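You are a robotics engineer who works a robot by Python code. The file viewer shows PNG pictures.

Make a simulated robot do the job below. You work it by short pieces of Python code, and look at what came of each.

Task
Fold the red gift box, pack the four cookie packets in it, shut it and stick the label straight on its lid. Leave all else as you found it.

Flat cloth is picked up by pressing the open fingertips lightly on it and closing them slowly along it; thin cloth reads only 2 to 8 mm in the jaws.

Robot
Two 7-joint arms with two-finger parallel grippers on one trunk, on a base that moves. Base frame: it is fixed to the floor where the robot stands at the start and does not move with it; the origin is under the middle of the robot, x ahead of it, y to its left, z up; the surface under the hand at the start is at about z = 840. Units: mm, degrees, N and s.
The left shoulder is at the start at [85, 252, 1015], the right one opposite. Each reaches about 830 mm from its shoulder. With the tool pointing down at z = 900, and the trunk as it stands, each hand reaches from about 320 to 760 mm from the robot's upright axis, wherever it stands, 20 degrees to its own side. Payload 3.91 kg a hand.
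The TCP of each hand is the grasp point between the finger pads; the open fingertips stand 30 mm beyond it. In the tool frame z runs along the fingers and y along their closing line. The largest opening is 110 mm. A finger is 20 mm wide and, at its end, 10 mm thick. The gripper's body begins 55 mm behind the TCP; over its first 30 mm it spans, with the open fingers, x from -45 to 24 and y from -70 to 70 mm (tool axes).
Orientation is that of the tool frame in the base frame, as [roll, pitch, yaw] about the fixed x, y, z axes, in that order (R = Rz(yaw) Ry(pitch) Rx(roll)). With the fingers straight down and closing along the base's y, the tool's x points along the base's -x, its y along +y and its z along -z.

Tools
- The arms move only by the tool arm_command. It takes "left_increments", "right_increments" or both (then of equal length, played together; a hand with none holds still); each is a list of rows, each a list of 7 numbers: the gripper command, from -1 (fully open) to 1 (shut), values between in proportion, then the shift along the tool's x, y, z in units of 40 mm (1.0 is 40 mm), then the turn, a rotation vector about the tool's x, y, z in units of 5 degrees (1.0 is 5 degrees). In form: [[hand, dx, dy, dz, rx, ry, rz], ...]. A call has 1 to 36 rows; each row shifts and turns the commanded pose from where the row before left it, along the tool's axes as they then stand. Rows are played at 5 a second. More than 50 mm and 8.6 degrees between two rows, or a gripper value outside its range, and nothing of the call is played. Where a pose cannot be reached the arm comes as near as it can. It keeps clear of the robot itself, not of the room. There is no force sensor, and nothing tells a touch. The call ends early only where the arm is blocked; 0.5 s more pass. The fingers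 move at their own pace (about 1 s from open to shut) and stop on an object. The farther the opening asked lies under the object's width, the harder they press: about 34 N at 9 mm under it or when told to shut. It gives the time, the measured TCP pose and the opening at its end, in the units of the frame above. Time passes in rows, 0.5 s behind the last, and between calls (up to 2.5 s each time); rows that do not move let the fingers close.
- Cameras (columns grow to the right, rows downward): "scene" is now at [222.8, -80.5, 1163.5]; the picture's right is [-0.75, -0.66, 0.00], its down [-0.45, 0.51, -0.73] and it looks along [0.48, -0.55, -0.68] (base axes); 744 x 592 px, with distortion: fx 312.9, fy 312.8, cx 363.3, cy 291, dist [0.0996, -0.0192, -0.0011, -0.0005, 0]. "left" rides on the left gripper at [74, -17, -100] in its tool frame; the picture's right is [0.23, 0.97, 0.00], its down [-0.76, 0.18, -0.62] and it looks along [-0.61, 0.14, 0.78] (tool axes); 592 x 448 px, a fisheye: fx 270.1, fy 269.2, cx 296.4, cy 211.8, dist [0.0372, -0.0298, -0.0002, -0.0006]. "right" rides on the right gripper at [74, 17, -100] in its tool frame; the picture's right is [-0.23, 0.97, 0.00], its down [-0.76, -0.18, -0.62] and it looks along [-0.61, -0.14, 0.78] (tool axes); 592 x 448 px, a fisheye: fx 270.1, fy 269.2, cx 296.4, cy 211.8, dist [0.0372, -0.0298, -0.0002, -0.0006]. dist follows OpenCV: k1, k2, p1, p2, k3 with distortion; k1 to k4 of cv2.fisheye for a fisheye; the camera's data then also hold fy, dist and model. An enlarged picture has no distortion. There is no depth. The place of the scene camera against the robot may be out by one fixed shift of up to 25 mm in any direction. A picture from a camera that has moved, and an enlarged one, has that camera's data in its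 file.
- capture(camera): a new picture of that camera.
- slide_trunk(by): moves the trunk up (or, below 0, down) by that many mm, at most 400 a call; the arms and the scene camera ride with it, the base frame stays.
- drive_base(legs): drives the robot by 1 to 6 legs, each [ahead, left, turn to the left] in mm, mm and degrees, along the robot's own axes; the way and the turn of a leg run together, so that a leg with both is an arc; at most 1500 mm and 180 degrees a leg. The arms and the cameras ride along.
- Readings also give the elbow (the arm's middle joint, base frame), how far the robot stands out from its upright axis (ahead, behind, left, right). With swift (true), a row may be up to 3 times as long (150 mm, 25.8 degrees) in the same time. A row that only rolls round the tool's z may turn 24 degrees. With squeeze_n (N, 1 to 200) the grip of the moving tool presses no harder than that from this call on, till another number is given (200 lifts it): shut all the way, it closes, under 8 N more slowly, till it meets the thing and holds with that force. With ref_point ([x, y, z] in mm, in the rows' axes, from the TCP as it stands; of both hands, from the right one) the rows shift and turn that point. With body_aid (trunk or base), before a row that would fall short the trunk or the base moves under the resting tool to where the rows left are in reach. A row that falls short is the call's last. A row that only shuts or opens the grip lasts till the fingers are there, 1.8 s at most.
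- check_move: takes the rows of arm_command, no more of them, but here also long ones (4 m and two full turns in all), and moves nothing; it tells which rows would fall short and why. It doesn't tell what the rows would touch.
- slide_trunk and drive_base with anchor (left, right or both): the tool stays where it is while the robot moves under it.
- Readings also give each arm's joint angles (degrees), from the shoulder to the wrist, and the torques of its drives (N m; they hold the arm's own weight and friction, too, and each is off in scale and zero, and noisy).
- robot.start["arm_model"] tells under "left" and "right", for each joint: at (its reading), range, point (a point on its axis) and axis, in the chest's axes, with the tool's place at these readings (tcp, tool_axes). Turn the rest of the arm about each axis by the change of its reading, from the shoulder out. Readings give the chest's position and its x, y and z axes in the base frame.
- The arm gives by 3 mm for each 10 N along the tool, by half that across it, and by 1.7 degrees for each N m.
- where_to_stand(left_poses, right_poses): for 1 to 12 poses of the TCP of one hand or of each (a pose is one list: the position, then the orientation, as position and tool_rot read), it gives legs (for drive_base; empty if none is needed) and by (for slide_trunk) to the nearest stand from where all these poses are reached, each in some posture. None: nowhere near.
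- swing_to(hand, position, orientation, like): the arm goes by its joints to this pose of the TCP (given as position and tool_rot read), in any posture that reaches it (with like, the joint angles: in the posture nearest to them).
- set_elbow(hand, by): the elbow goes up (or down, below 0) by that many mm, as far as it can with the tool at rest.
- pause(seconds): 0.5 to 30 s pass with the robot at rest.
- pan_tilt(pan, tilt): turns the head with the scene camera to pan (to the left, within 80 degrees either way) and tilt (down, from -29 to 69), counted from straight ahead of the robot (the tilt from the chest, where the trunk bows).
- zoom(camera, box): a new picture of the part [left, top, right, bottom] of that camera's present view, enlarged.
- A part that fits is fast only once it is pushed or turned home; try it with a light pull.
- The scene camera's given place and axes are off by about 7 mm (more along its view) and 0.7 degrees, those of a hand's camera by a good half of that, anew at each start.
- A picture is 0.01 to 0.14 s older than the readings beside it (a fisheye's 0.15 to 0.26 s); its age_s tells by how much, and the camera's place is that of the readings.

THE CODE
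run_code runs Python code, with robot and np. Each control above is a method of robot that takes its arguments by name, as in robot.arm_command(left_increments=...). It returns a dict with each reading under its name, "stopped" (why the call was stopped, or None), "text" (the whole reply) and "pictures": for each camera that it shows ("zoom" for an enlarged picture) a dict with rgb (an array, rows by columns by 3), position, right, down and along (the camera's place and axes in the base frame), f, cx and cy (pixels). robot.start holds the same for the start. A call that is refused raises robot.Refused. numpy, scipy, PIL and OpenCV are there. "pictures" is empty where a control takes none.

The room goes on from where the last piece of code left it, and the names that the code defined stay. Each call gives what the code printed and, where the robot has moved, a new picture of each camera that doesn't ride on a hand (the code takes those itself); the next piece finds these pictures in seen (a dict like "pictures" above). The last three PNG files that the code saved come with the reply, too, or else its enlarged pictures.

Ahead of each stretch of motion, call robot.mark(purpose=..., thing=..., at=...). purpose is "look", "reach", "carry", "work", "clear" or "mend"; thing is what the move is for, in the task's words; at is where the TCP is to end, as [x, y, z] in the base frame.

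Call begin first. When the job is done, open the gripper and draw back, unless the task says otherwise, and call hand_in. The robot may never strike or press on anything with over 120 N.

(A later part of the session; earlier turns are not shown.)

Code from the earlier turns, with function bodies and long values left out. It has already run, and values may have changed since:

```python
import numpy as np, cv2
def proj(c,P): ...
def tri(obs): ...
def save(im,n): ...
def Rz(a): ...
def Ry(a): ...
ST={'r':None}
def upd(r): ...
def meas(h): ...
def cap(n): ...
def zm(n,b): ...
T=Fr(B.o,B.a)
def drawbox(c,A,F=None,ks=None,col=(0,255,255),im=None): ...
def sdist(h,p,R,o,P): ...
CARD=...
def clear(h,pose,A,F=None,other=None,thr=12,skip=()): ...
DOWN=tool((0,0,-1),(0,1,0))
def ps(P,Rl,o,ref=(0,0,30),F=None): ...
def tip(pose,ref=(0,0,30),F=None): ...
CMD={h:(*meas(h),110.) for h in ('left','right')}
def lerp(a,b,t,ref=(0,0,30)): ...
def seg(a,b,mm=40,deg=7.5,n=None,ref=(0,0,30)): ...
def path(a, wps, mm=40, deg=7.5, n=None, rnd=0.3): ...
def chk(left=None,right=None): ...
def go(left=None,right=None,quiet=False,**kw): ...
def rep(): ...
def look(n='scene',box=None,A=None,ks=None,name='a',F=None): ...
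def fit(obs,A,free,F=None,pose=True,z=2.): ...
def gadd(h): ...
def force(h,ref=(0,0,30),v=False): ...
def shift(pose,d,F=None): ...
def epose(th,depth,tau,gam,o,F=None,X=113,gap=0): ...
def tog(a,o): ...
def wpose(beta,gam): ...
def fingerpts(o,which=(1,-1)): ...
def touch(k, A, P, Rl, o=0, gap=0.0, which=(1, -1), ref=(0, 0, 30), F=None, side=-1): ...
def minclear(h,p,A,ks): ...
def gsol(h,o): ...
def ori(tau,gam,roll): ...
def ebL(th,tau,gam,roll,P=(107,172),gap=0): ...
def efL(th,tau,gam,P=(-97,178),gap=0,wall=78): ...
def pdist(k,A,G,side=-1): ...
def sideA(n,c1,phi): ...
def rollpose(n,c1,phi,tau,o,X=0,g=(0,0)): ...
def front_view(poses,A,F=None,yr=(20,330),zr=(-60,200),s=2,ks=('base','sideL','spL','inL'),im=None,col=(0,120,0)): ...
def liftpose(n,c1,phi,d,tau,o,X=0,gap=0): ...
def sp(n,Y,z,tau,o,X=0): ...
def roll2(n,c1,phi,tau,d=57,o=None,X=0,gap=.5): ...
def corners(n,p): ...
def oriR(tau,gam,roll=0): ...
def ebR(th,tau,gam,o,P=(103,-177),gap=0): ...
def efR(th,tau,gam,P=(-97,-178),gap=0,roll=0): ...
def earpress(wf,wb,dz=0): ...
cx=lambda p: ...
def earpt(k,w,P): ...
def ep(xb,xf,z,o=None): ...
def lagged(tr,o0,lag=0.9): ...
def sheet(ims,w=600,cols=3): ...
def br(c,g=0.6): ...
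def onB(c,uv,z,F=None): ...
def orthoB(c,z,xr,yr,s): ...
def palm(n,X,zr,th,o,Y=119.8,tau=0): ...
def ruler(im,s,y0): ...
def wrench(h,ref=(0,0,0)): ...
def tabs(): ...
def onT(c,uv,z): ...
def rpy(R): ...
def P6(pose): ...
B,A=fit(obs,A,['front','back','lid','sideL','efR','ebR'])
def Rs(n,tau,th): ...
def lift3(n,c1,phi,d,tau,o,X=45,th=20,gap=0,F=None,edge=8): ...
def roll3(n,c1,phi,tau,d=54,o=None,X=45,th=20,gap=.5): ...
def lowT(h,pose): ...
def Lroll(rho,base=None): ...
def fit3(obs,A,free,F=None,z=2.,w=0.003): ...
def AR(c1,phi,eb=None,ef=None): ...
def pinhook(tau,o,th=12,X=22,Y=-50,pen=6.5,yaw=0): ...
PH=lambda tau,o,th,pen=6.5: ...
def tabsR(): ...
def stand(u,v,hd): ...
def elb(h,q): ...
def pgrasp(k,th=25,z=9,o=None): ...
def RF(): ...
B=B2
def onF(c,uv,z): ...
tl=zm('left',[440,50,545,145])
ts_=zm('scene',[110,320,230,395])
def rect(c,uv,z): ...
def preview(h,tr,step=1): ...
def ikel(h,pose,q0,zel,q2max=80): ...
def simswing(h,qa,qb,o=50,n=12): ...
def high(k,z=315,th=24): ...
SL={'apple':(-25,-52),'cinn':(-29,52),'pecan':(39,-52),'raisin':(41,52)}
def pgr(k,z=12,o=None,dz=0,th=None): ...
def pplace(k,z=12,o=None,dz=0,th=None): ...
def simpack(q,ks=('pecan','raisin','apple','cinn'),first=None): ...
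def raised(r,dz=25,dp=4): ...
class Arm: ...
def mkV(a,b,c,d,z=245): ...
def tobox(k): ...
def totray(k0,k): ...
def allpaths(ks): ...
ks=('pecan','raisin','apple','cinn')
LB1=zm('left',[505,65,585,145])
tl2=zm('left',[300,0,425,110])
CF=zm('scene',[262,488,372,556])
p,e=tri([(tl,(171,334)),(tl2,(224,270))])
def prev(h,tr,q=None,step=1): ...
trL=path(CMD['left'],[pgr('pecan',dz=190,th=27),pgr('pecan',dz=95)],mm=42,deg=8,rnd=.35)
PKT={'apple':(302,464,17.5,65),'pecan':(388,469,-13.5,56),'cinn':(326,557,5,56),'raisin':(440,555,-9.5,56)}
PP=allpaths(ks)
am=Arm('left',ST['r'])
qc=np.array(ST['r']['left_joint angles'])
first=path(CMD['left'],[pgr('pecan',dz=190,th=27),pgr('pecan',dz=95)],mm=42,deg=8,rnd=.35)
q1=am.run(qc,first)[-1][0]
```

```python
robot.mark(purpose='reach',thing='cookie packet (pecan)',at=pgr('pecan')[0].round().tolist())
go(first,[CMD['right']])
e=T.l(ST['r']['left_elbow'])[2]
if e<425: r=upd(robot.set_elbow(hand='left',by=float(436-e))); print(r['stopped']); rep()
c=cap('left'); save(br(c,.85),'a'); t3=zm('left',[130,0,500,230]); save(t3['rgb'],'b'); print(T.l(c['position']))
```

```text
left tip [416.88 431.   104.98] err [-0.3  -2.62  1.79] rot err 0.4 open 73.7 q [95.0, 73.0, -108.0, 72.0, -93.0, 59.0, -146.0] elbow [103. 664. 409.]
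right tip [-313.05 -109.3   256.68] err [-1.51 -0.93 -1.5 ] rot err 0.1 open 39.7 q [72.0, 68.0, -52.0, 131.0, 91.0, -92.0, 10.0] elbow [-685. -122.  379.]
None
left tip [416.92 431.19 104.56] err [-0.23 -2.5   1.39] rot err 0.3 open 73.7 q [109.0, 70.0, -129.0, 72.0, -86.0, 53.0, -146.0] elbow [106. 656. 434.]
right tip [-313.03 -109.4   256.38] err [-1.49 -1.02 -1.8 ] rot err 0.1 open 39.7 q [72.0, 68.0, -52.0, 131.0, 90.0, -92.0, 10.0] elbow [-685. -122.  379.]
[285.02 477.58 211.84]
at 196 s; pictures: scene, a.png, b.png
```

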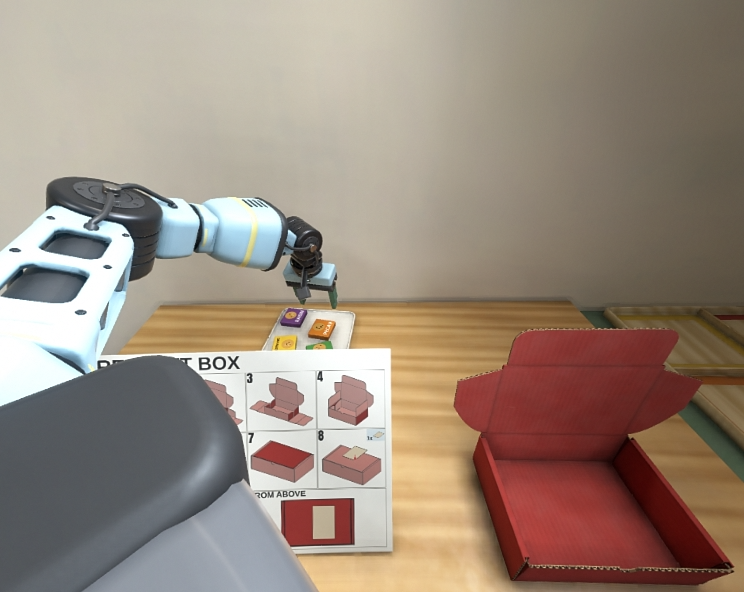

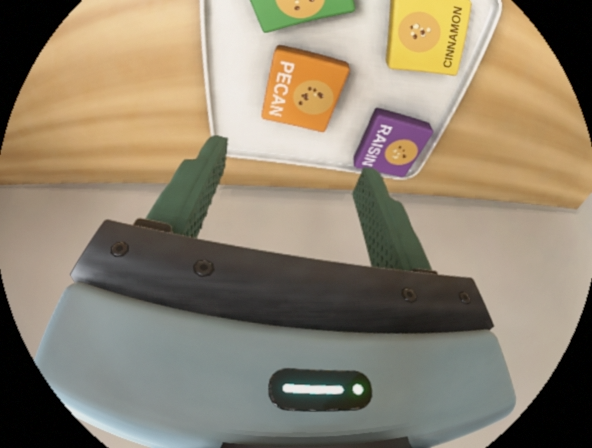

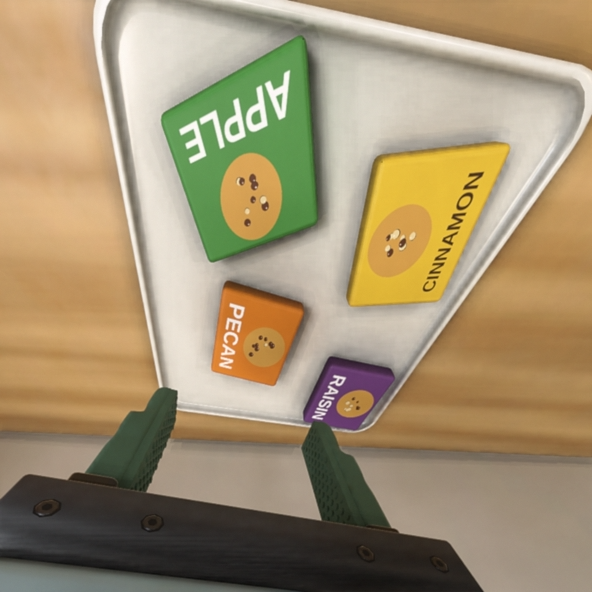

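```python
for k,a,b in (('apple',(224,270),(251,196)),('cinn',(342,369),(400,241)),('pecan',(157,408),(265,346)),('raisin',(234,518),(355,404))):
    p,e=tri([(tl2,a),(t3,b)]); print(k,T.l(p),e)
def orthoT(c,z,ur,vr,s,grid=20,g=1):
    U=np.arange(ur[1],ur[0],-1/s); V=np.arange(vr[1],vr[0],-1/s); gg=np.meshgrid(V,U); P=np.c_[gg[1].ravel(),gg[0].ravel(),np.full(gg[0].size,z)]
    uv=proj(c,T.w(P)).astype(np.float32); im=cv2.remap(c['rgb'],uv[:,0].reshape(gg[0].shape),uv[:,1].reshape(gg[0].shape),cv2.INTER_CUBIC); im=(255*(im/255.)**g).astype(np.uint8)
    for u in range(ur[0],ur[1],grid): cv2.putText(im,str(u),(0,int((ur[1]-u)*s)),0,.4,(0,0,255),1); cv2.line(im,(0,int((ur[1]-u)*s)),(40,int((ur[1]-u)*s)),(0,0,255),1)
    for v in range(vr[0],vr[1],grid): cv2.putText(im,str(v),(int((vr[1]-v)*s),22),0,.4,(0,0,255),1); cv2.line(im,(int((vr[1]-v)*s),0),(int((vr[1]-v)*s),12),(0,0,255),1)
    return im
im=orthoT(t3,21,(240,500),(380,640),4)
for k,(u,v,a,w) in PKT.items():
    l=121-w; R2=Rz(a)[:2,:2]
    for cx,hw,hl,col in ((0,w/2,l/2,(0,255,255)),(w/2+14,5,10,(255,0,255)),(-w/2-14,5,10,(255,0,255))):
        P=np.array([[-hl,cx-hw],[hl,cx-hw],[hl,cx+hw],[-hl,cx+hw]])@R2.T+[u,v]; cv2.polylines(im,[np.c_[(640-P[:,1])*4,(500-P[:,0])*4].astype(np.int32)],True,col,1)
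save(im,'a'); t4=zm('left',[250,35,365,140]); save(t4['rgb'],'b')
```

```text
apple [312.19 468.27  21.59] [0.0, 0.0]
cinn [329.76 551.68  19.98] [0.1, 0.1]
pecan [393.03 479.21  21.43] [0.7, 0.7]
raisin [443.96 564.06  22.32] [0.3, 0.3]
at 196 s; pictures: a.png, b.png
```

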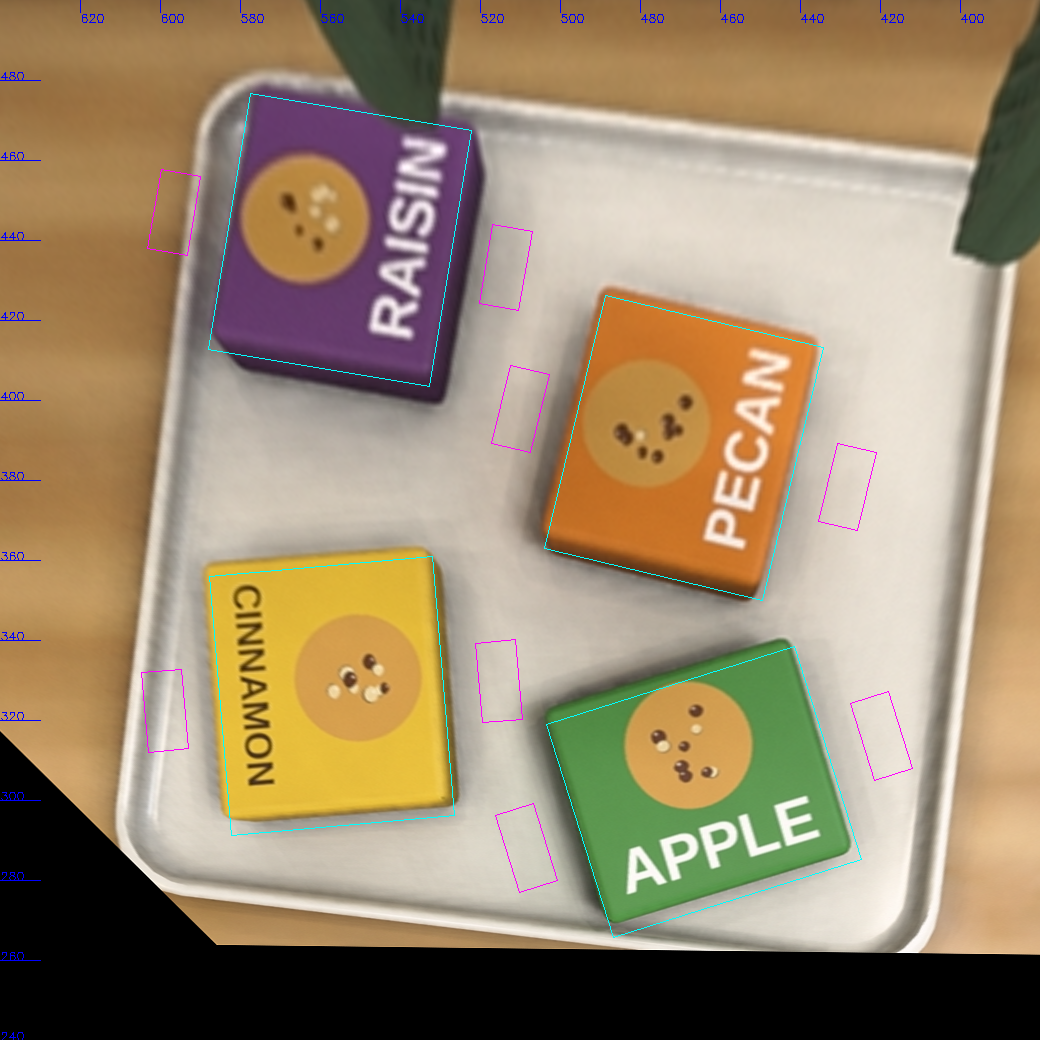

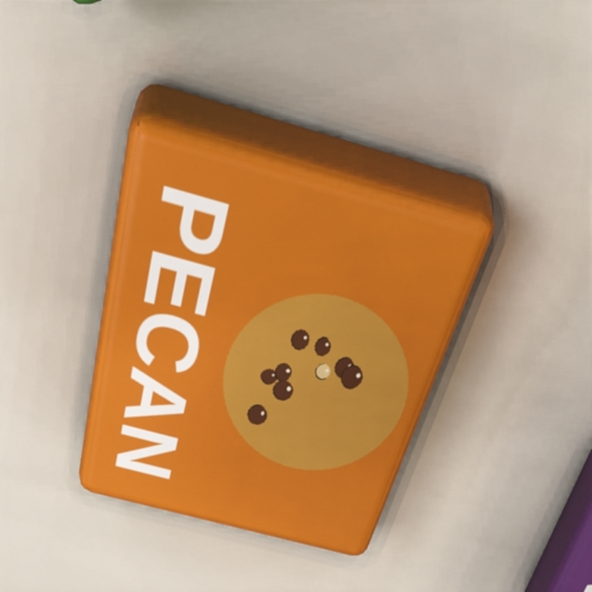

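```python
PKT={'apple':(305,465.5,17,65),'pecan':(390.5,470,-13.5,56),'cinn':(329,557.5,4.5,56),'raisin':(443,555,-9.5,56)}
sb=zm('scene',[445,318,744,592]); save(br(sb,.7),'a'); save(drawbox(sb,A,B,['base','front','back','lid','sideL','sideR']),'b')
```

```text
at 196 s; pictures: a.png, b.png
```

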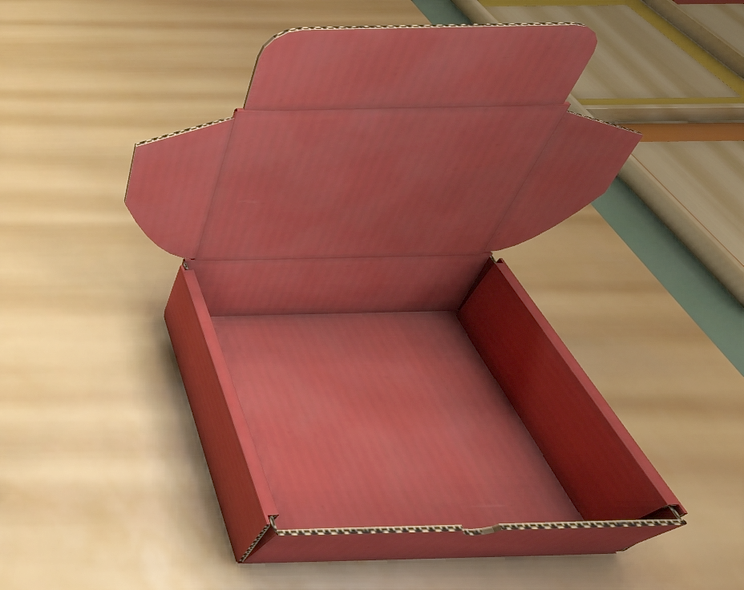

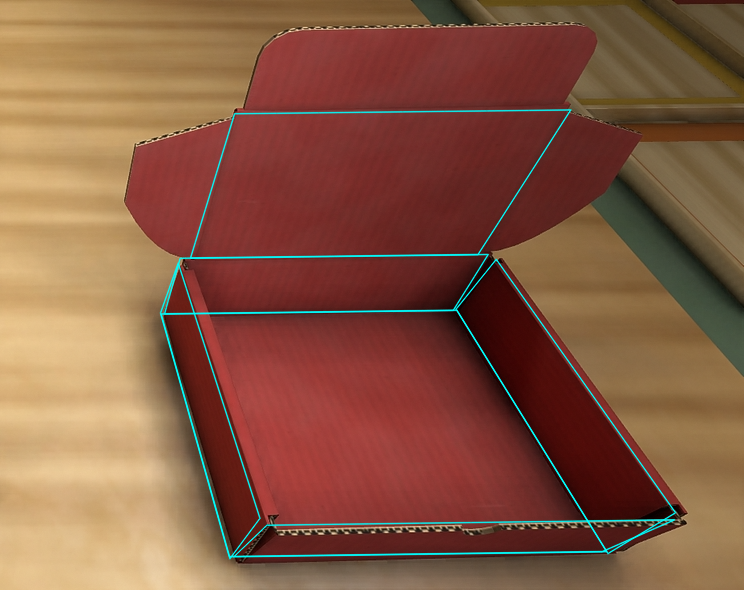

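```python
obs=[(sb,'front',(-152,120),[277,530],1),(sb,'front',(-152,-120),[683,522],1),(sb,'sideL',(-80,123),[239,561],1),(sb,'sideL',(-80,196.5),[269,519],1),(sb,'sideR',(-80,-196.5),[684,514],1),(sb,'sideR',(80,-196.5),[502,261],1),(sb,'sideL',(80,196.5),[183,264],1),(sb,'lid',(306.5,112),[236,109],1),(sb,'lid',(306.5,-112),[568,104],1),(sb,'base',(77.6,-114),[457,310])]
Bo=B; B,A1=fit(obs,A,['front','back','lid']); A.update(lid=A1['lid']); print(Bo.l(B.o))
def off(p,d): return shift(p,d,T)
g=off(pgr('pecan',z=12.5),[0,2,0])
robot.mark(purpose='reach',thing='cookie packet (pecan)',at=g[0].round().tolist())
go(path(CMD['left'],[off(g,[0,0,30]),g],mm=28)+[g,tog(g,51.5)],[CMD['right']])
print(force('left')); t4=zm('left',[200,60,420,260]); save(t4['rgb'],'a')
```

```text
fit: T pos [-28.89  29.95   0.  ] yaw 0.1 {'front': 86.0, 'efL': 90.0, 'efR': 90.0, 'ebR': 90.0, 'back': 72.5, 'lid': 17.3, 'tuck': 0.0, 'ebL': 90.0, 'sideL': 90.0, 'spL': 90.0, 'inL': 90.0, 'sideR': 90.0, 'spR': 90.0, 'inR': 90.0, 'dustL': 0.0, 'dustR': 0.0} rms 0.64 max 2.4
[-0.89 -5.05  0.  ]
left tip [421.4  441.18   8.98] err [0.08 0.23 0.29] rot err 0.4 open 56.4 q [89.0, 65.0, -121.0, 61.0, -82.0, 42.0, -149.0] elbow [115. 625. 385.]
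right tip [-312.22 -103.79  256.78] err [-1.39 -0.99 -1.4 ] rot err 0.1 open 39.7 q [72.0, 68.0, -52.0, 131.0, 91.0, -92.0, 10.0] elbow [-685. -122.  379.]
[ 2.74  0.25 -3.39]
at 198 s; pictures: scene, a.png
```

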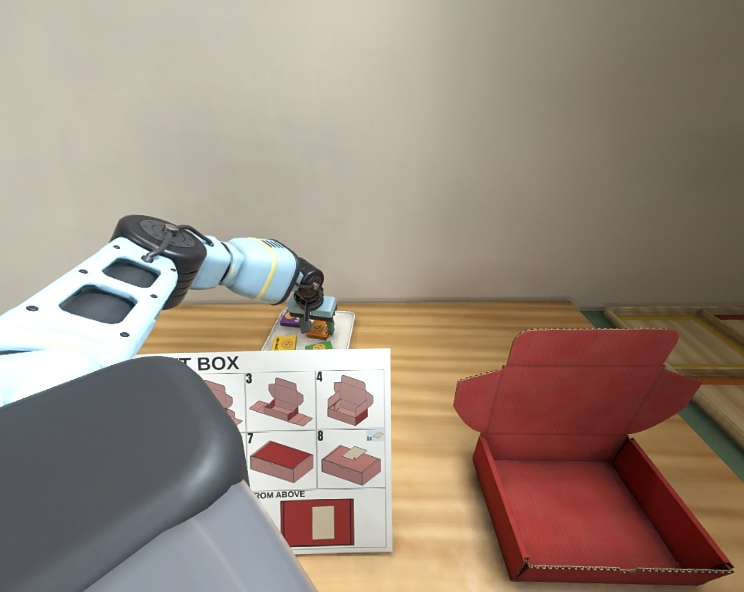

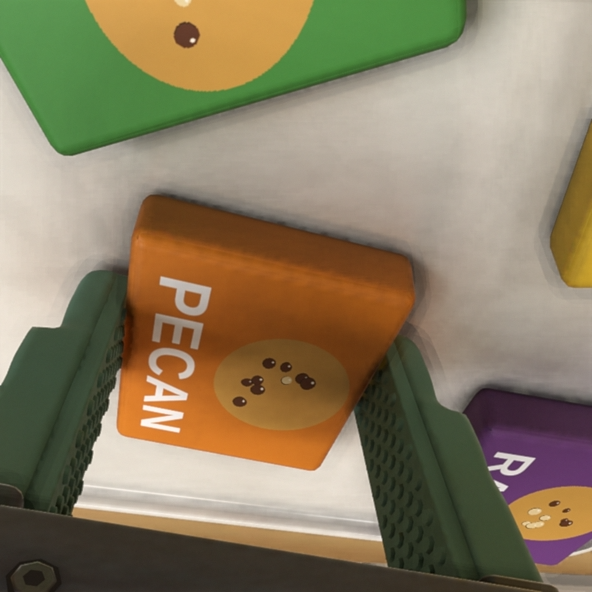

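```python
A['lid']=-2
V1=ps([295,290,232],Rz(-5)@Ry(-31)@DOWN,50,F=T); V2=ps([30,205,268],Rz(-15)@Ry(-30)@DOWN,50,F=T); V3=ps([-45,70,195],Rz(-8)@Ry(-22)@DOWN,50,F=T)
def wo(ws,o): return [tog(w,o) for w in ws]
def carry_to(k,o,dz=60): return path(CMD['left'],wo([shift(CMD['left'],[0,0,80]),V1,V2,V3,pplace(k,dz=dz+45),pplace(k,dz=dz)],o),mm=45,deg=8,rnd=.35)
trL=carry_to('pecan',51.5); q=prev('left',trL+seg(trL[-1],pplace('pecan'),n=2)); r=chk(trL+[pplace('pecan')],None)
```

```text
[392. 472.  53.] [96, 68, -121, 67, -86, 49, -147] e 0 armclr 83 elb [110. 642. 405.] card 197 []
[384. 457.  92.] [103, 71, -122, 74, -91, 54, -141] e 0 armclr 96 elb [106. 655. 420.] card 176 []
[369. 429. 122.] [108, 72, -122, 82, -98, 57, -131] e 0 armclr 106 elb [104. 659. 431.] card 151 []
[352. 398. 147.] [111, 71, -121, 88, -104, 61, -121] e 0 armclr 113 elb [105. 655. 440.] card 128 []
[335. 366. 172.] [114, 69, -121, 93, -108, 64, -112] e 0 armclr 121 elb [108. 644. 449.] card 108 []
[317. 335. 197.] [116, 66, -120, 98, -111, 69, -104] e 0 armclr 128 elb [112. 629. 459.] card 90 []
[290. 307. 217.] [117, 62, -119, 102, -112, 73, -97] e 0 armclr 129 elb [114. 613. 470.] card 73 []
[257. 283. 232.] [119, 60, -118, 107, -113, 77, -90] e 0 armclr 119 elb [116. 598. 479.] card 51 []
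[218. 266. 242.] [120, 57, -117, 113, -112, 80, -85] e 0 armclr 116 elb [116. 584. 488.] card 41 []
[176. 252. 248.] [120, 54, -116, 118, -111, 83, -79] e 0 armclr 119 elb [117. 569. 496.] card 63 []
[134. 238. 254.] [121, 50, -115, 122, -109, 85, -73] e 0 armclr 130 elb [116. 548. 505.] card 57 []
[ 92. 224. 259.] [121, 45, -113, 125, -107, 87, -68] e 0 armclr 145 elb [113. 521. 514.] card 48 []
[ 53. 204. 259.] [120, 39, -111, 126, -105, 89, -62] e 0 armclr 158 elb [106. 484. 521.] card 68 []
[ 18. 177. 252.] [118, 32, -109, 123, -102, 89, -57] e 0 armclr 165 elb [ 96. 441. 522.] card 102 []
[ -4. 144. 235.] [115, 24, -108, 116, -101, 88, -55] e 0 armclr 162 elb [ 82. 400. 512.] card 138 []
[-23. 109. 216.] [112, 18, -108, 108, -100, 87, -54] e 0 armclr 157 elb [ 66. 363. 498.] card 173 []
[-34.  72. 193.] [108, 12, -108, 98, -99, 86, -55] e 0 armclr 147 elb [ 49. 332. 479.] card 203 []
[-26.  39. 167.] [104, 8, -108, 87, -99, 83, -59] e 0 armclr 130 elb [ 36. 311. 456.] card 226 []
[ -8.   9. 141.] [100, 4, -108, 74, -98, 81, -65] e 0 armclr 113 elb [ 22. 295. 432.] card 248 []
[  8. -17. 111.] [95, -1, -108, 60, -97, 78, -71] e 0 armclr 97 elb [  0. 277. 404.] card 271 []
[ 11. -22.  68.] [90, -3, -110, 53, -98, 75, -73] e 0 armclr 82 elb [-13. 270. 376.] card 275 []
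[ 11. -22.  38.] [87, -5, -111, 49, -99, 72, -74] e 0 armclr 74 elb [-23. 267. 357.] card 275 []
[ 11. -22.   8.] [84, -7, -112, 44, -100, 70, -76] e 0 armclr 72 elb [-36. 263. 337.] card 275 ['base/tip:5', 'sideR/body:15', 'spR/body:11', 'inR/body:11', 'TABLE:6']
22 rows: every row is in reach
at 198 s; pictures: scene
```

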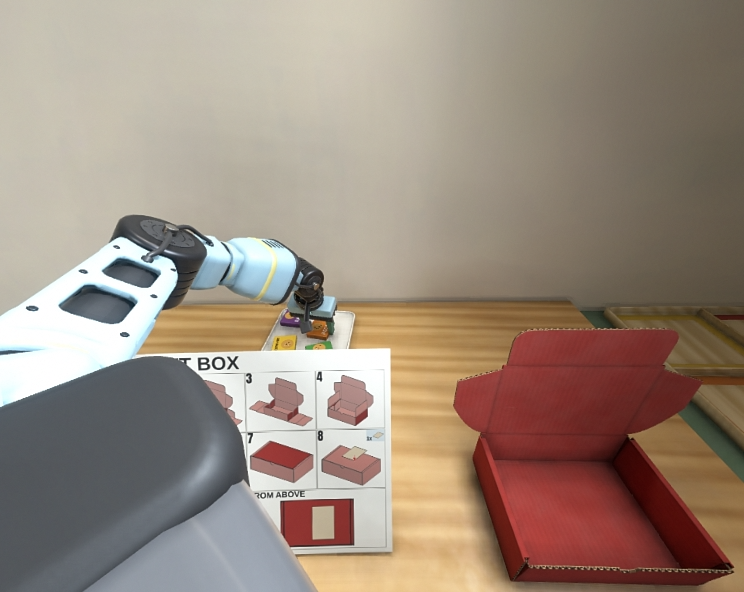

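```python
robot.mark(purpose='carry',thing='cookie packet (pecan)',at=pplace('pecan')[0].round().tolist())
go(trL+[tog(pplace('pecan',dz=28),51.5)],[CMD['right']])
c=look('left',[130,0,480,260],A,['base','front','back','inR','inL'],name='a')
```

```text
left tip [ 39.6  -52.92  38.96] err [-0.59 -0.95  2.79] rot err 0.4 open 56.4 q [87.0, -5.0, -110.0, 49.0, -101.0, 73.0, -74.0] elbow [-24. 267. 355.]
right tip [-312.33 -103.77  256.98] err [-1.51 -0.92 -1.2 ] rot err 0.0 open 39.7 q [72.0, 68.0, -52.0, 131.0, 91.0, -92.0, 10.0] elbow [-687. -123.  379.]
at 203 s; pictures: scene, a.png
```

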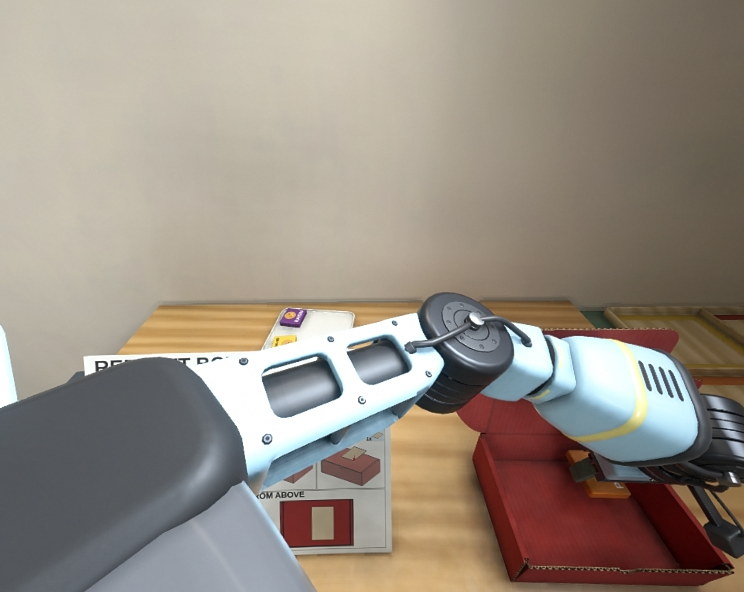

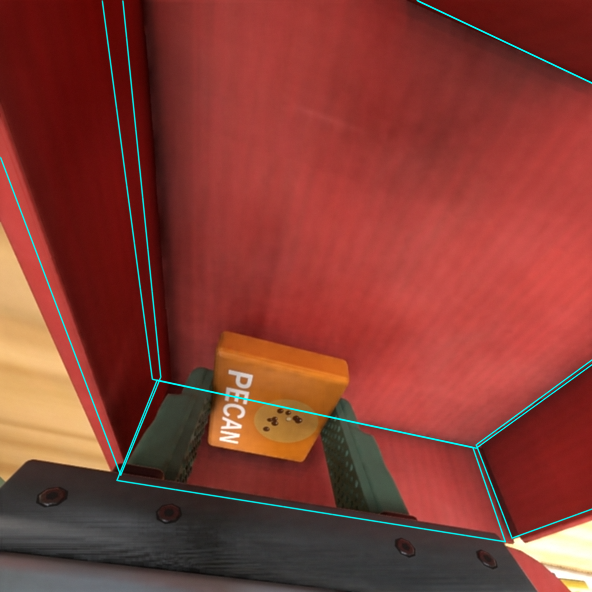

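```python
def back_to(k,o0,dz=65,o=None):
    g=pgr(k,o=o); ws=[tog(shift(CMD['left'],[0,0,95]),o0)]+wo([V3,V2,V1],g[2])+[shift(g,[0,0,dz+55]),shift(g,[0,0,dz])]
    return path(CMD['left'],ws,mm=45,deg=8,rnd=.35)
def safe(h,tr,lim=35):
    am=Arm(h,ST['r']); o=am.run(np.array(ST['r'][h+'_joint angles']),tr); c=min(x[2] for x in o); hc=min(min(sdist(h,*a,T.w(CARD)).values()) for a in tr)
    print('arm clr',round(c),'hand clr',round(hc),'margin',round(min(x[3] for x in o)),'err',round(max(x[1] for x in o)),'end',o[-1][0].round().astype(int).tolist()); return c>lim and hc>25
pl=pplace('pecan',z=9.7,o=51.5)
go([lerp(CMD['left'],pl,.65),pl,pl,tog(pl,70)],[CMD['right']])
trL=back_to('raisin',70,dz=60,o=76)
if safe('left',trL+seg(trL[-1],pgr('raisin'),n=2)) and 'short' not in chk(trL+[pgr('raisin')],None)['text']:
    robot.mark(purpose='reach',thing='cookie packet (raisin)',at=pgr('raisin')[0].round().tolist())
    go(trL,[CMD['right']]); t5=zm('left',[200,20,420,230]); save(t5['rgb'],'a'); print(T.l(t5['position']))
```

```text
left tip [ 41.66 -53.04   5.66] err [ 1.47 -0.91 -0.21] rot err 0.4 open 70.4 q [83.0, -7.0, -111.0, 44.0, -102.0, 70.0, -76.0] elbow [-35. 265. 334.]
right tip [-312.34 -103.72  256.78] err [-1.51 -0.92 -1.4 ] rot err 0.1 open 39.7 q [72.0, 68.0, -52.0, 131.0, 91.0, -92.0, 10.0] elbow [-687. -123.  379.]
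arm clr 48 hand clr 38 margin 2 err 0 end [82, 64, -119, 42, -64, 41, -170]
24 rows: every row is in reach
left tip [470.63 523.16  66.73] err [-3.54 -0.62 -1.53] rot err 0.6 open 75.6 q [95.0, 71.0, -120.0, 54.0, -76.0, 46.0, -161.0] elbow [105. 659. 401.]
right tip [-311.99 -103.89  257.18] err [-1.17 -1.04 -1.  ] rot err 0.0 open 39.7 q [72.0, 68.0, -52.0, 131.0, 91.0, -92.0, 10.0] elbow [-687. -123.  379.]
[330.37 557.73 169.98]
at 209 s; pictures: scene, a.png
```

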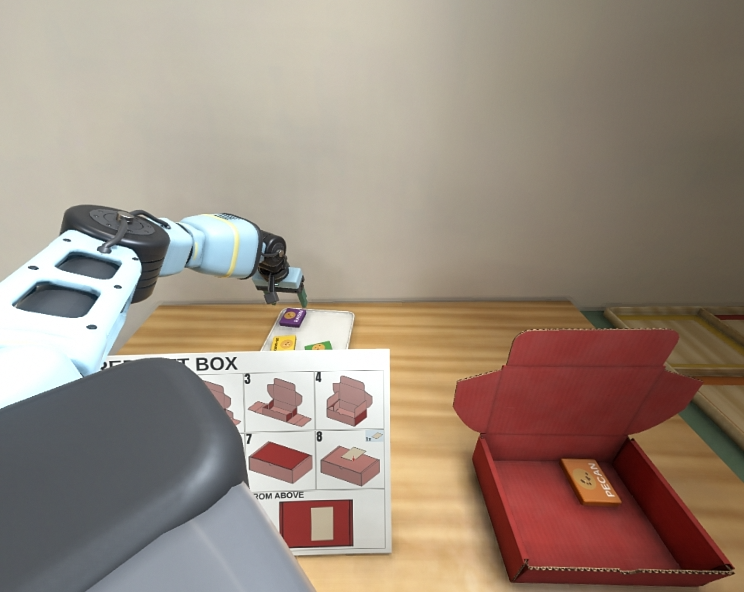

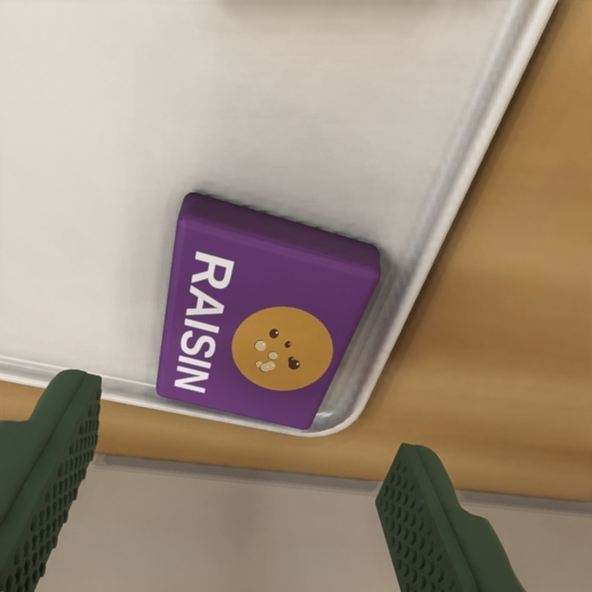

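```python
def outer(c,z,u):
    V=np.arange(575,630,.25); P=T.w(np.c_[np.full(len(V),u),V,np.full(len(V),z)]); uv=proj(c,P).astype(np.float32)
    col=cv2.remap(c['rgb'],uv[:,0:1],uv[:,1:2],cv2.INTER_LINEAR)[:,0].astype(float); s=(col[:,0]-col[:,2])/col[:,0]
    i=np.where(s<0.22)[0]; return V[i[-1]] if len(i) else np.nan
for z in (4,8,12,16): print(z,[ (outer(t5,z,u),outer(t3,z,u),outer(tl2,z,u)) for u in (380,400)])
im=np.hstack([orthoT(t5,z,(400,490),(510,620),5,10) for z in (21,10)]); save(im,'a')
```

```text
code173:3: RuntimeWarning: invalid value encountered in divide
  col=cv2.remap(c['rgb'],uv[:,0:1],uv[:,1:2],cv2.INTER_LINEAR)[:,0].astype(float); s=(col[:,0]-col[:,2])/col[:,0]
4 [(np.float64(609.5), np.float64(613.0), np.float64(614.75)), (np.float64(607.25), np.float64(610.5), np.float64(612.5))]
8 [(np.float64(608.0), np.float64(610.25), np.float64(611.5)), (np.float64(605.75), np.float64(607.75), np.float64(609.25))]
12 [(np.float64(606.75), np.float64(607.25), np.float64(608.5)), (np.float64(604.5), np.float64(605.0), np.float64(606.0))]
16 [(np.float64(605.25), np.float64(604.5), np.float64(605.25)), (np.float64(603.0), np.float64(602.0), np.float64(602.75))]
at 209 s; pictures: a.png
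```

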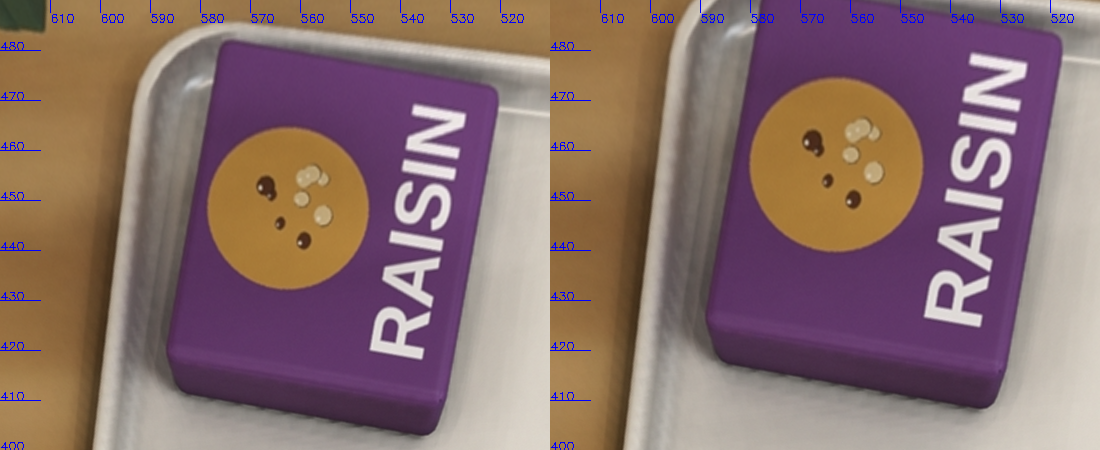

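```python
PKT['raisin']=(444,554,-9.5,56)
def pofs(k,dy,z,o):
    p=pgr(k,z=z,o=o); return (p[0]+p[1][:,1]*dy,p[1],o)
g1=pofs('raisin',-3.5,21.3,72); g2=pofs('raisin',-12,21.3,72); g3=pofs('raisin',-12,13,72)
go([lerp(CMD['left'],g1,.55),lerp(CMD['left'],g1,.88),g1,g1,lerp(g1,g2,.6),g2,lerp(g2,g3,.5),g3,g3,tog(g3,51.5)],[CMD['right']])
print(force('left')); t4=zm('left',[200,60,420,260]); save(t4['rgb'],'a')
```

```text
left tip [472.61 509.73  10.72] err [-0.54 -1.43  1.47] rot err 0.4 open 56.8 q [83.0, 64.0, -117.0, 44.0, -69.0, 41.0, -166.0] elbow [112. 622. 368.]
right tip [-312.31 -103.82  256.78] err [-1.49 -1.02 -1.4 ] rot err 0.1 open 39.7 q [72.0, 68.0, -52.0, 131.0, 91.0, -92.0, 10.0] elbow [-688. -121.  378.]
[ 2.7   1.98 -1.58]
at 212 s; pictures: scene, a.png
```

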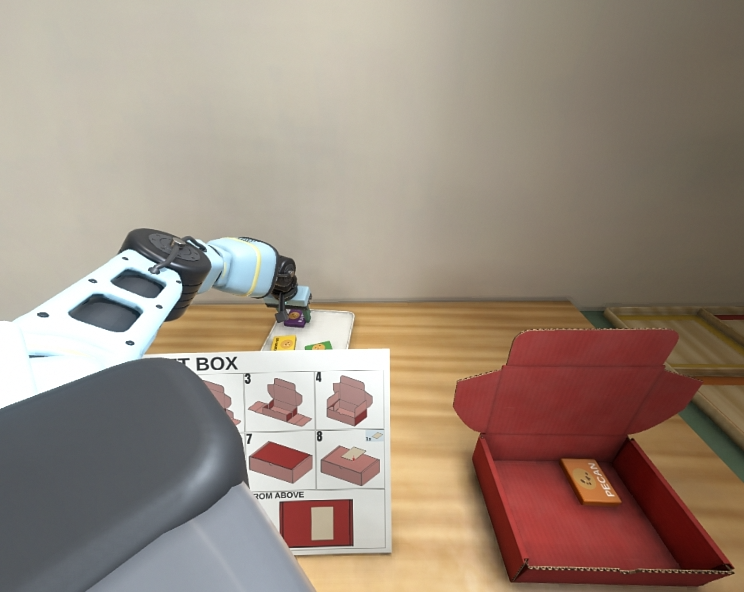

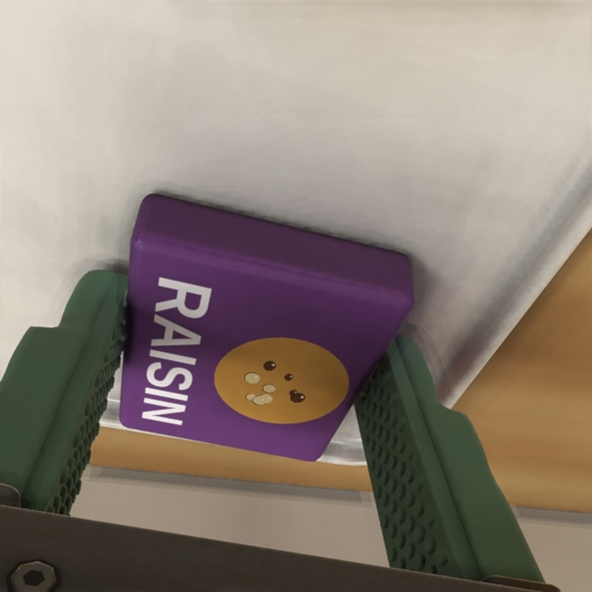

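```python
V2=ps([35,200,270],Rz(-15)@Ry(-30)@DOWN,50,F=T); V3=ps([-30,110,200],Rz(-8)@Ry(-22)@DOWN,50,F=T)
SL['raisin']=(39,50)
def deliver(k,o,z,oo):
    tr=carry_to(k,o,dz=50); pl=pplace(k,z=z,o=o); tr+=[lerp(tr[-1],pl,.55),lerp(tr[-1],pl,.88),pl,pl,tog(pl,oo)]
    print(sum([clear('left',p,A,thr=10,skip=('base',)) for p in tr],[]))
    if safe('left',tr,lim=25) and 'short' not in chk(tr,None)['text']:
        robot.mark(purpose='carry',thing=f'cookie packet ({k})',at=pl[0].round().tolist()); go(tr,[CMD['right']]); return True
ok=deliver('raisin',51.5,12,70)
```

```text
['TABLE:5', 'TABLE:5', 'TABLE:5']
arm clr 33 hand clr 44 margin 10 err 0 end [90, 11, -118, 82, -109, 70, -54]
26 rows: every row is in reach
left tip [40.02 49.73  8.53] err [-0.41 -0.24  0.27] rot err 0.4 open 69.6 q [88.0, 12.0, -114.0, 82.0, -112.0, 73.0, -54.0] elbow [ 49. 330. 359.]
right tip [-312.34 -103.72  256.78] err [-1.51 -0.92 -1.4 ] rot err 0.1 open 39.7 q [72.0, 68.0, -52.0, 131.0, 91.0, -92.0, 10.0] elbow [-688. -121.  378.]
at 218 s; pictures: scene
```

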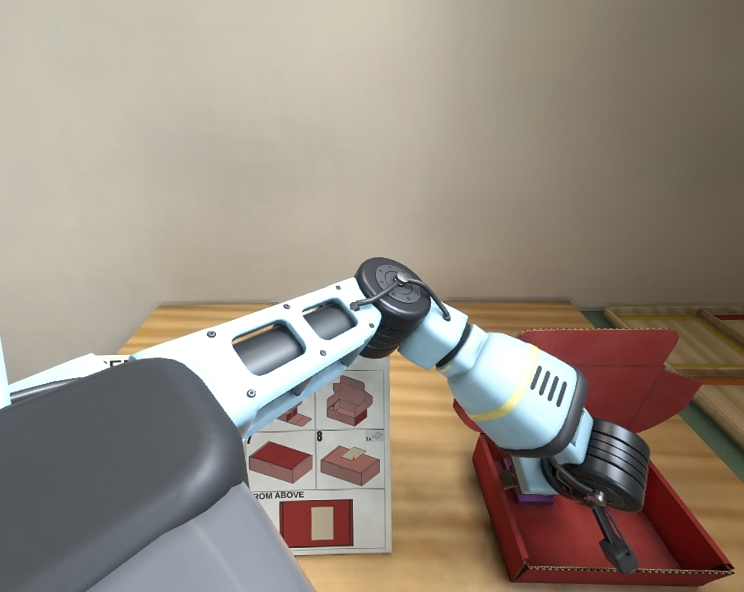

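```python
c=look('left',[130,0,480,260],None,name='a')
def simrest(seq,q,start):
    am=Arm('left',ST['r']); cur=start
    for k in seq:
        g=pgr(k); tr=path(cur,[shift(cur,[0,0,95]),V3,V2,V1,shift(g,[0,0,120]),g],mm=45,deg=8,rnd=.35); o=am.run(q,tr); q=o[-1][0]; print(k,'to tray',round(min(x[2] for x in o)),round(min(x[3] for x in o)),round(min(min(sdist('left',*a,T.w(CARD)).values()) for a in tr)))
        cur=pplace(k); tr=path(g,[shift(g,[0,0,80]),V1,V2,V3,shift(cur,[0,0,95]),cur],mm=45,deg=8,rnd=.35); o=am.run(q,tr); q=o[-1][0]; print(k,'to box',round(min(x[2] for x in o)),round(min(x[3] for x in o)),o[-1][4].round())
qc=np.array(ST['r']['left_joint angles'])
SL['apple']=(-25,-52); SL['cinn']=(-30,50)
simrest(('apple','cinn'),qc,CMD['left'])
SL['apple']=(-25,50); SL['cinn']=(-29,-52); print()
simrest(('apple','cinn'),qc,CMD['left'])
```

```text
apple to tray 44 19 44
apple to box 67 17 [-34. 266. 333.]
cinn to tray 68 18 42
cinn to box 25 19 [ 48. 331. 360.]

apple to tray 44 19 44
apple to box 16 19 [ 50. 337. 351.]
cinn to tray 40 19 43
cinn to box 71 16 [-35. 264. 337.]
at 218 s; pictures: a.png
```

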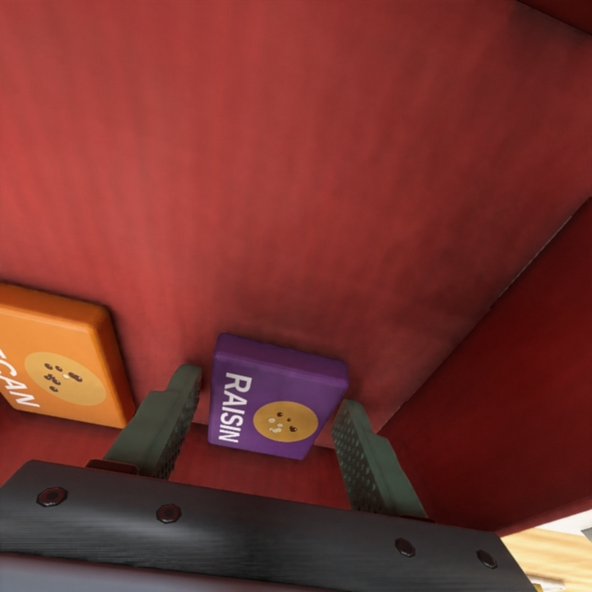

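```python
SL['apple']=(-25,-52); SL['cinn']=(-29,36)
def fetch(k,o0,o):
    tr=back_to(k,o0,dz=60,o=o)
    if safe('left',tr+seg(tr[-1],pgr(k),n=2)) and 'short' not in chk(tr+[pgr(k)],None)['text']:
        robot.mark(purpose='reach',thing=f'cookie packet ({k})',at=pgr(k)[0].round().tolist()); go(tr,[CMD['right']])
        t=zm('left',[170,0,450,230]); im=orthoT(t,21,(240,400),(390,630),4)
        for kk in ('apple','cinn'):
            u,v,a,w=PKT[kk]; l=121-w; R2=Rz(a)[:2,:2]; oo=o if kk==k else w+12
            for cx,hw,hl,col in ((0,w/2,l/2,(0,255,255)),(oo/2+5,5,10,(255,0,255)),(-oo/2-5,5,10,(255,0,255))):
                P=np.array([[-hl,cx-hw],[hl,cx-hw],[hl,cx+hw],[-hl,cx+hw]])@R2.T+[u,v]; cv2.polylines(im,[np.c_[(630-P[:,1])*4,(400-P[:,0])*4].astype(np.int32)],True,col,1)
        save(im,'a')
fetch('apple',70,82)
```

```text
arm clr 44 hand clr 43 margin 19 err 0 end [93, 69, -121, 77, -87, 55, -109]
20 rows: every row is in reach
left tip [333.36 433.85  67.39] err [-1.79 -1.12 -0.64] rot err 0.5 open 81.5 q [102.0, 74.0, -121.0, 84.0, -90.0, 63.0, -107.0] elbow [ 99. 667. 414.]
right tip [-312.41 -103.84  256.78] err [-1.58 -1.05 -1.4 ] rot err 0.1 open 39.7 q [72.0, 68.0, -52.0, 131.0, 91.0, -93.0, 10.0] elbow [-688. -121.  378.]
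at 222 s; pictures: scene, a.png
```

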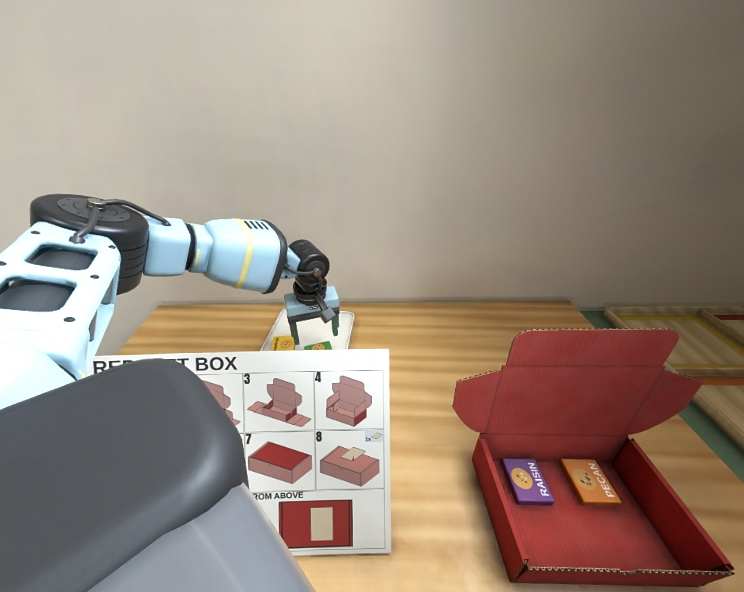

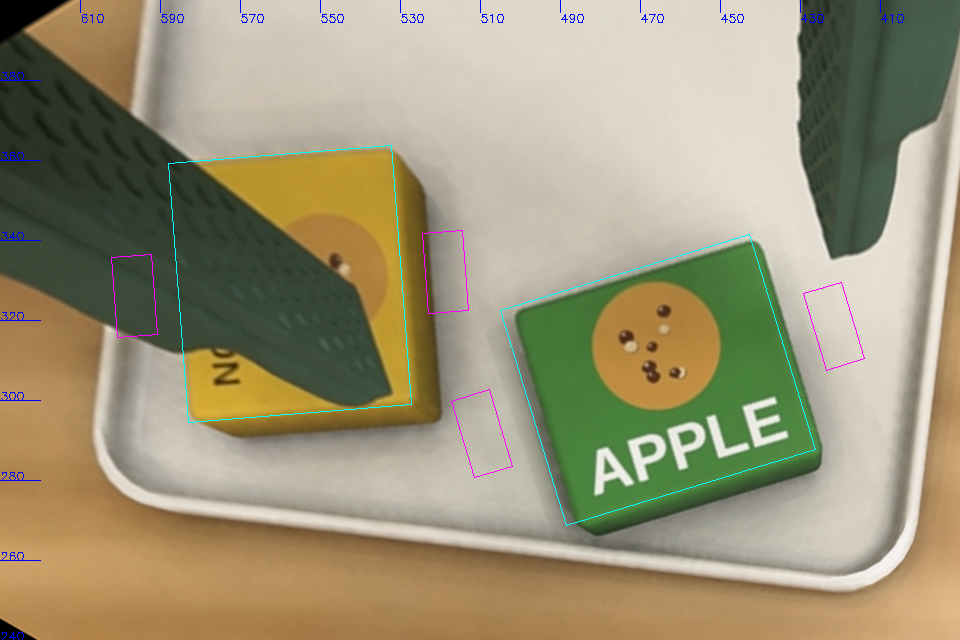

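```python
PKT['apple']=(305.5,464,17,65)
g=pgr('apple',z=12,o=82)
go([lerp(CMD['left'],g,.5),lerp(CMD['left'],g,.87),g,g,tog(g,60)],[CMD['right']])
w=ST['r']['left_opening']; zg=tip(meas('left'),(0,0,26),T)[2]; print(w,zg)
if 63<w<67: ok=deliver('apple',60,zg-2.2,78)
c=look('left',[130,0,480,260],None,name='a')
```

```text
left tip [333.18 432.56   7.19] err [-2.46 -0.9  -0.84] rot err 0.5 open 64.1 q [93.0, 69.0, -121.0, 78.0, -88.0, 54.0, -108.0] elbow [110. 648. 396.]
right tip [-312.22 -103.79  256.88] err [-1.39 -0.99 -1.3 ] rot err 0.1 open 39.7 q [72.0, 68.0, -52.0, 131.0, 91.0, -93.0, 10.0] elbow [-688. -121.  378.]
64.1 11.176983793263275
['TABLE:4', 'TABLE:4', 'spR/fing:9', 'inR/fing:9', 'TABLE:4']
arm clr 66 hand clr 42 margin 17 err 0 end [82, -6, -106, 48, -96, 71, -76]
25 rows: every row is in reach
left tip [-24.03 -52.28   5.68] err [ 0.53 -0.23  0.69] rot err 0.3 open 78.5 q [82.0, -7.0, -106.0, 48.0, -96.0, 71.0, -76.0] elbow [-36. 266. 330.]
right tip [-312.31 -103.82  256.78] err [-1.49 -1.02 -1.4 ] rot err 0.1 open 39.7 q [72.0, 68.0, -52.0, 131.0, 91.0, -92.0, 10.0] elbow [-685. -121.  380.]
at 230 s; pictures: scene, a.png
```

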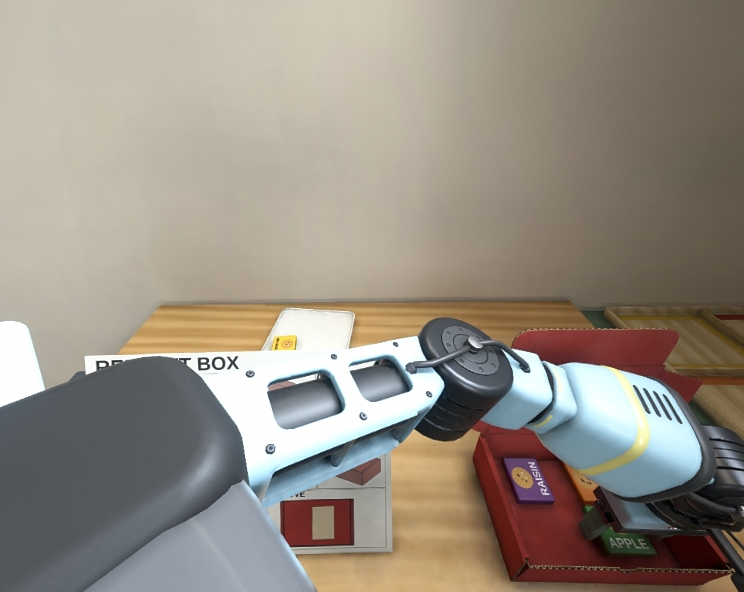

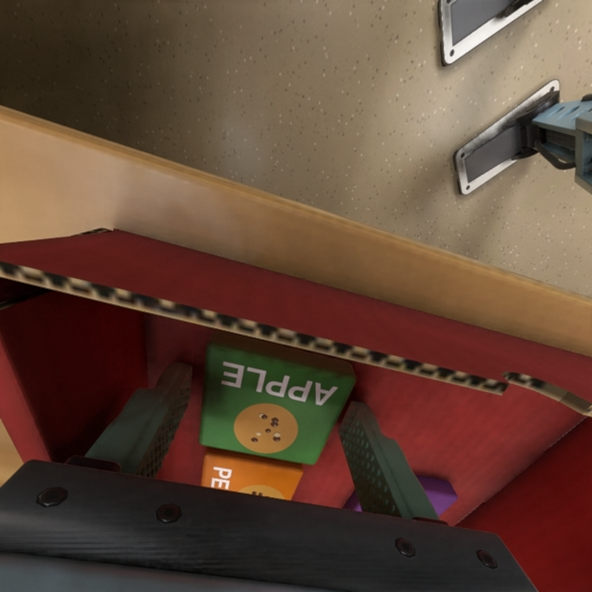

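```python
PKT['cinn']=(329,556.5,4.5,56)
fetch('cinn',78,70)
c=cap('left'); save(br(c,.8),'b'); LF4=c
```

```text
arm clr 67 hand clr 42 margin 19 err 0 end [95, 76, -127, 71, -79, 51, -137]
23 rows: every row is in reach
left tip [358.74 526.75  70.29] err [-0.5   0.99  2.26] rot err 0.5 open 70.3 q [100.0, 82.0, -118.0, 78.0, -87.0, 63.0, -134.0] elbow [ 78. 717. 410.]
right tip [-312.16 -104.04  257.08] err [-1.34 -1.19 -1.1 ] rot err 0.0 open 39.7 q [72.0, 68.0, -52.0, 131.0, 91.0, -92.0, 10.0] elbow [-686. -125.  379.]
at 235 s; pictures: scene, a.png, b.png
```

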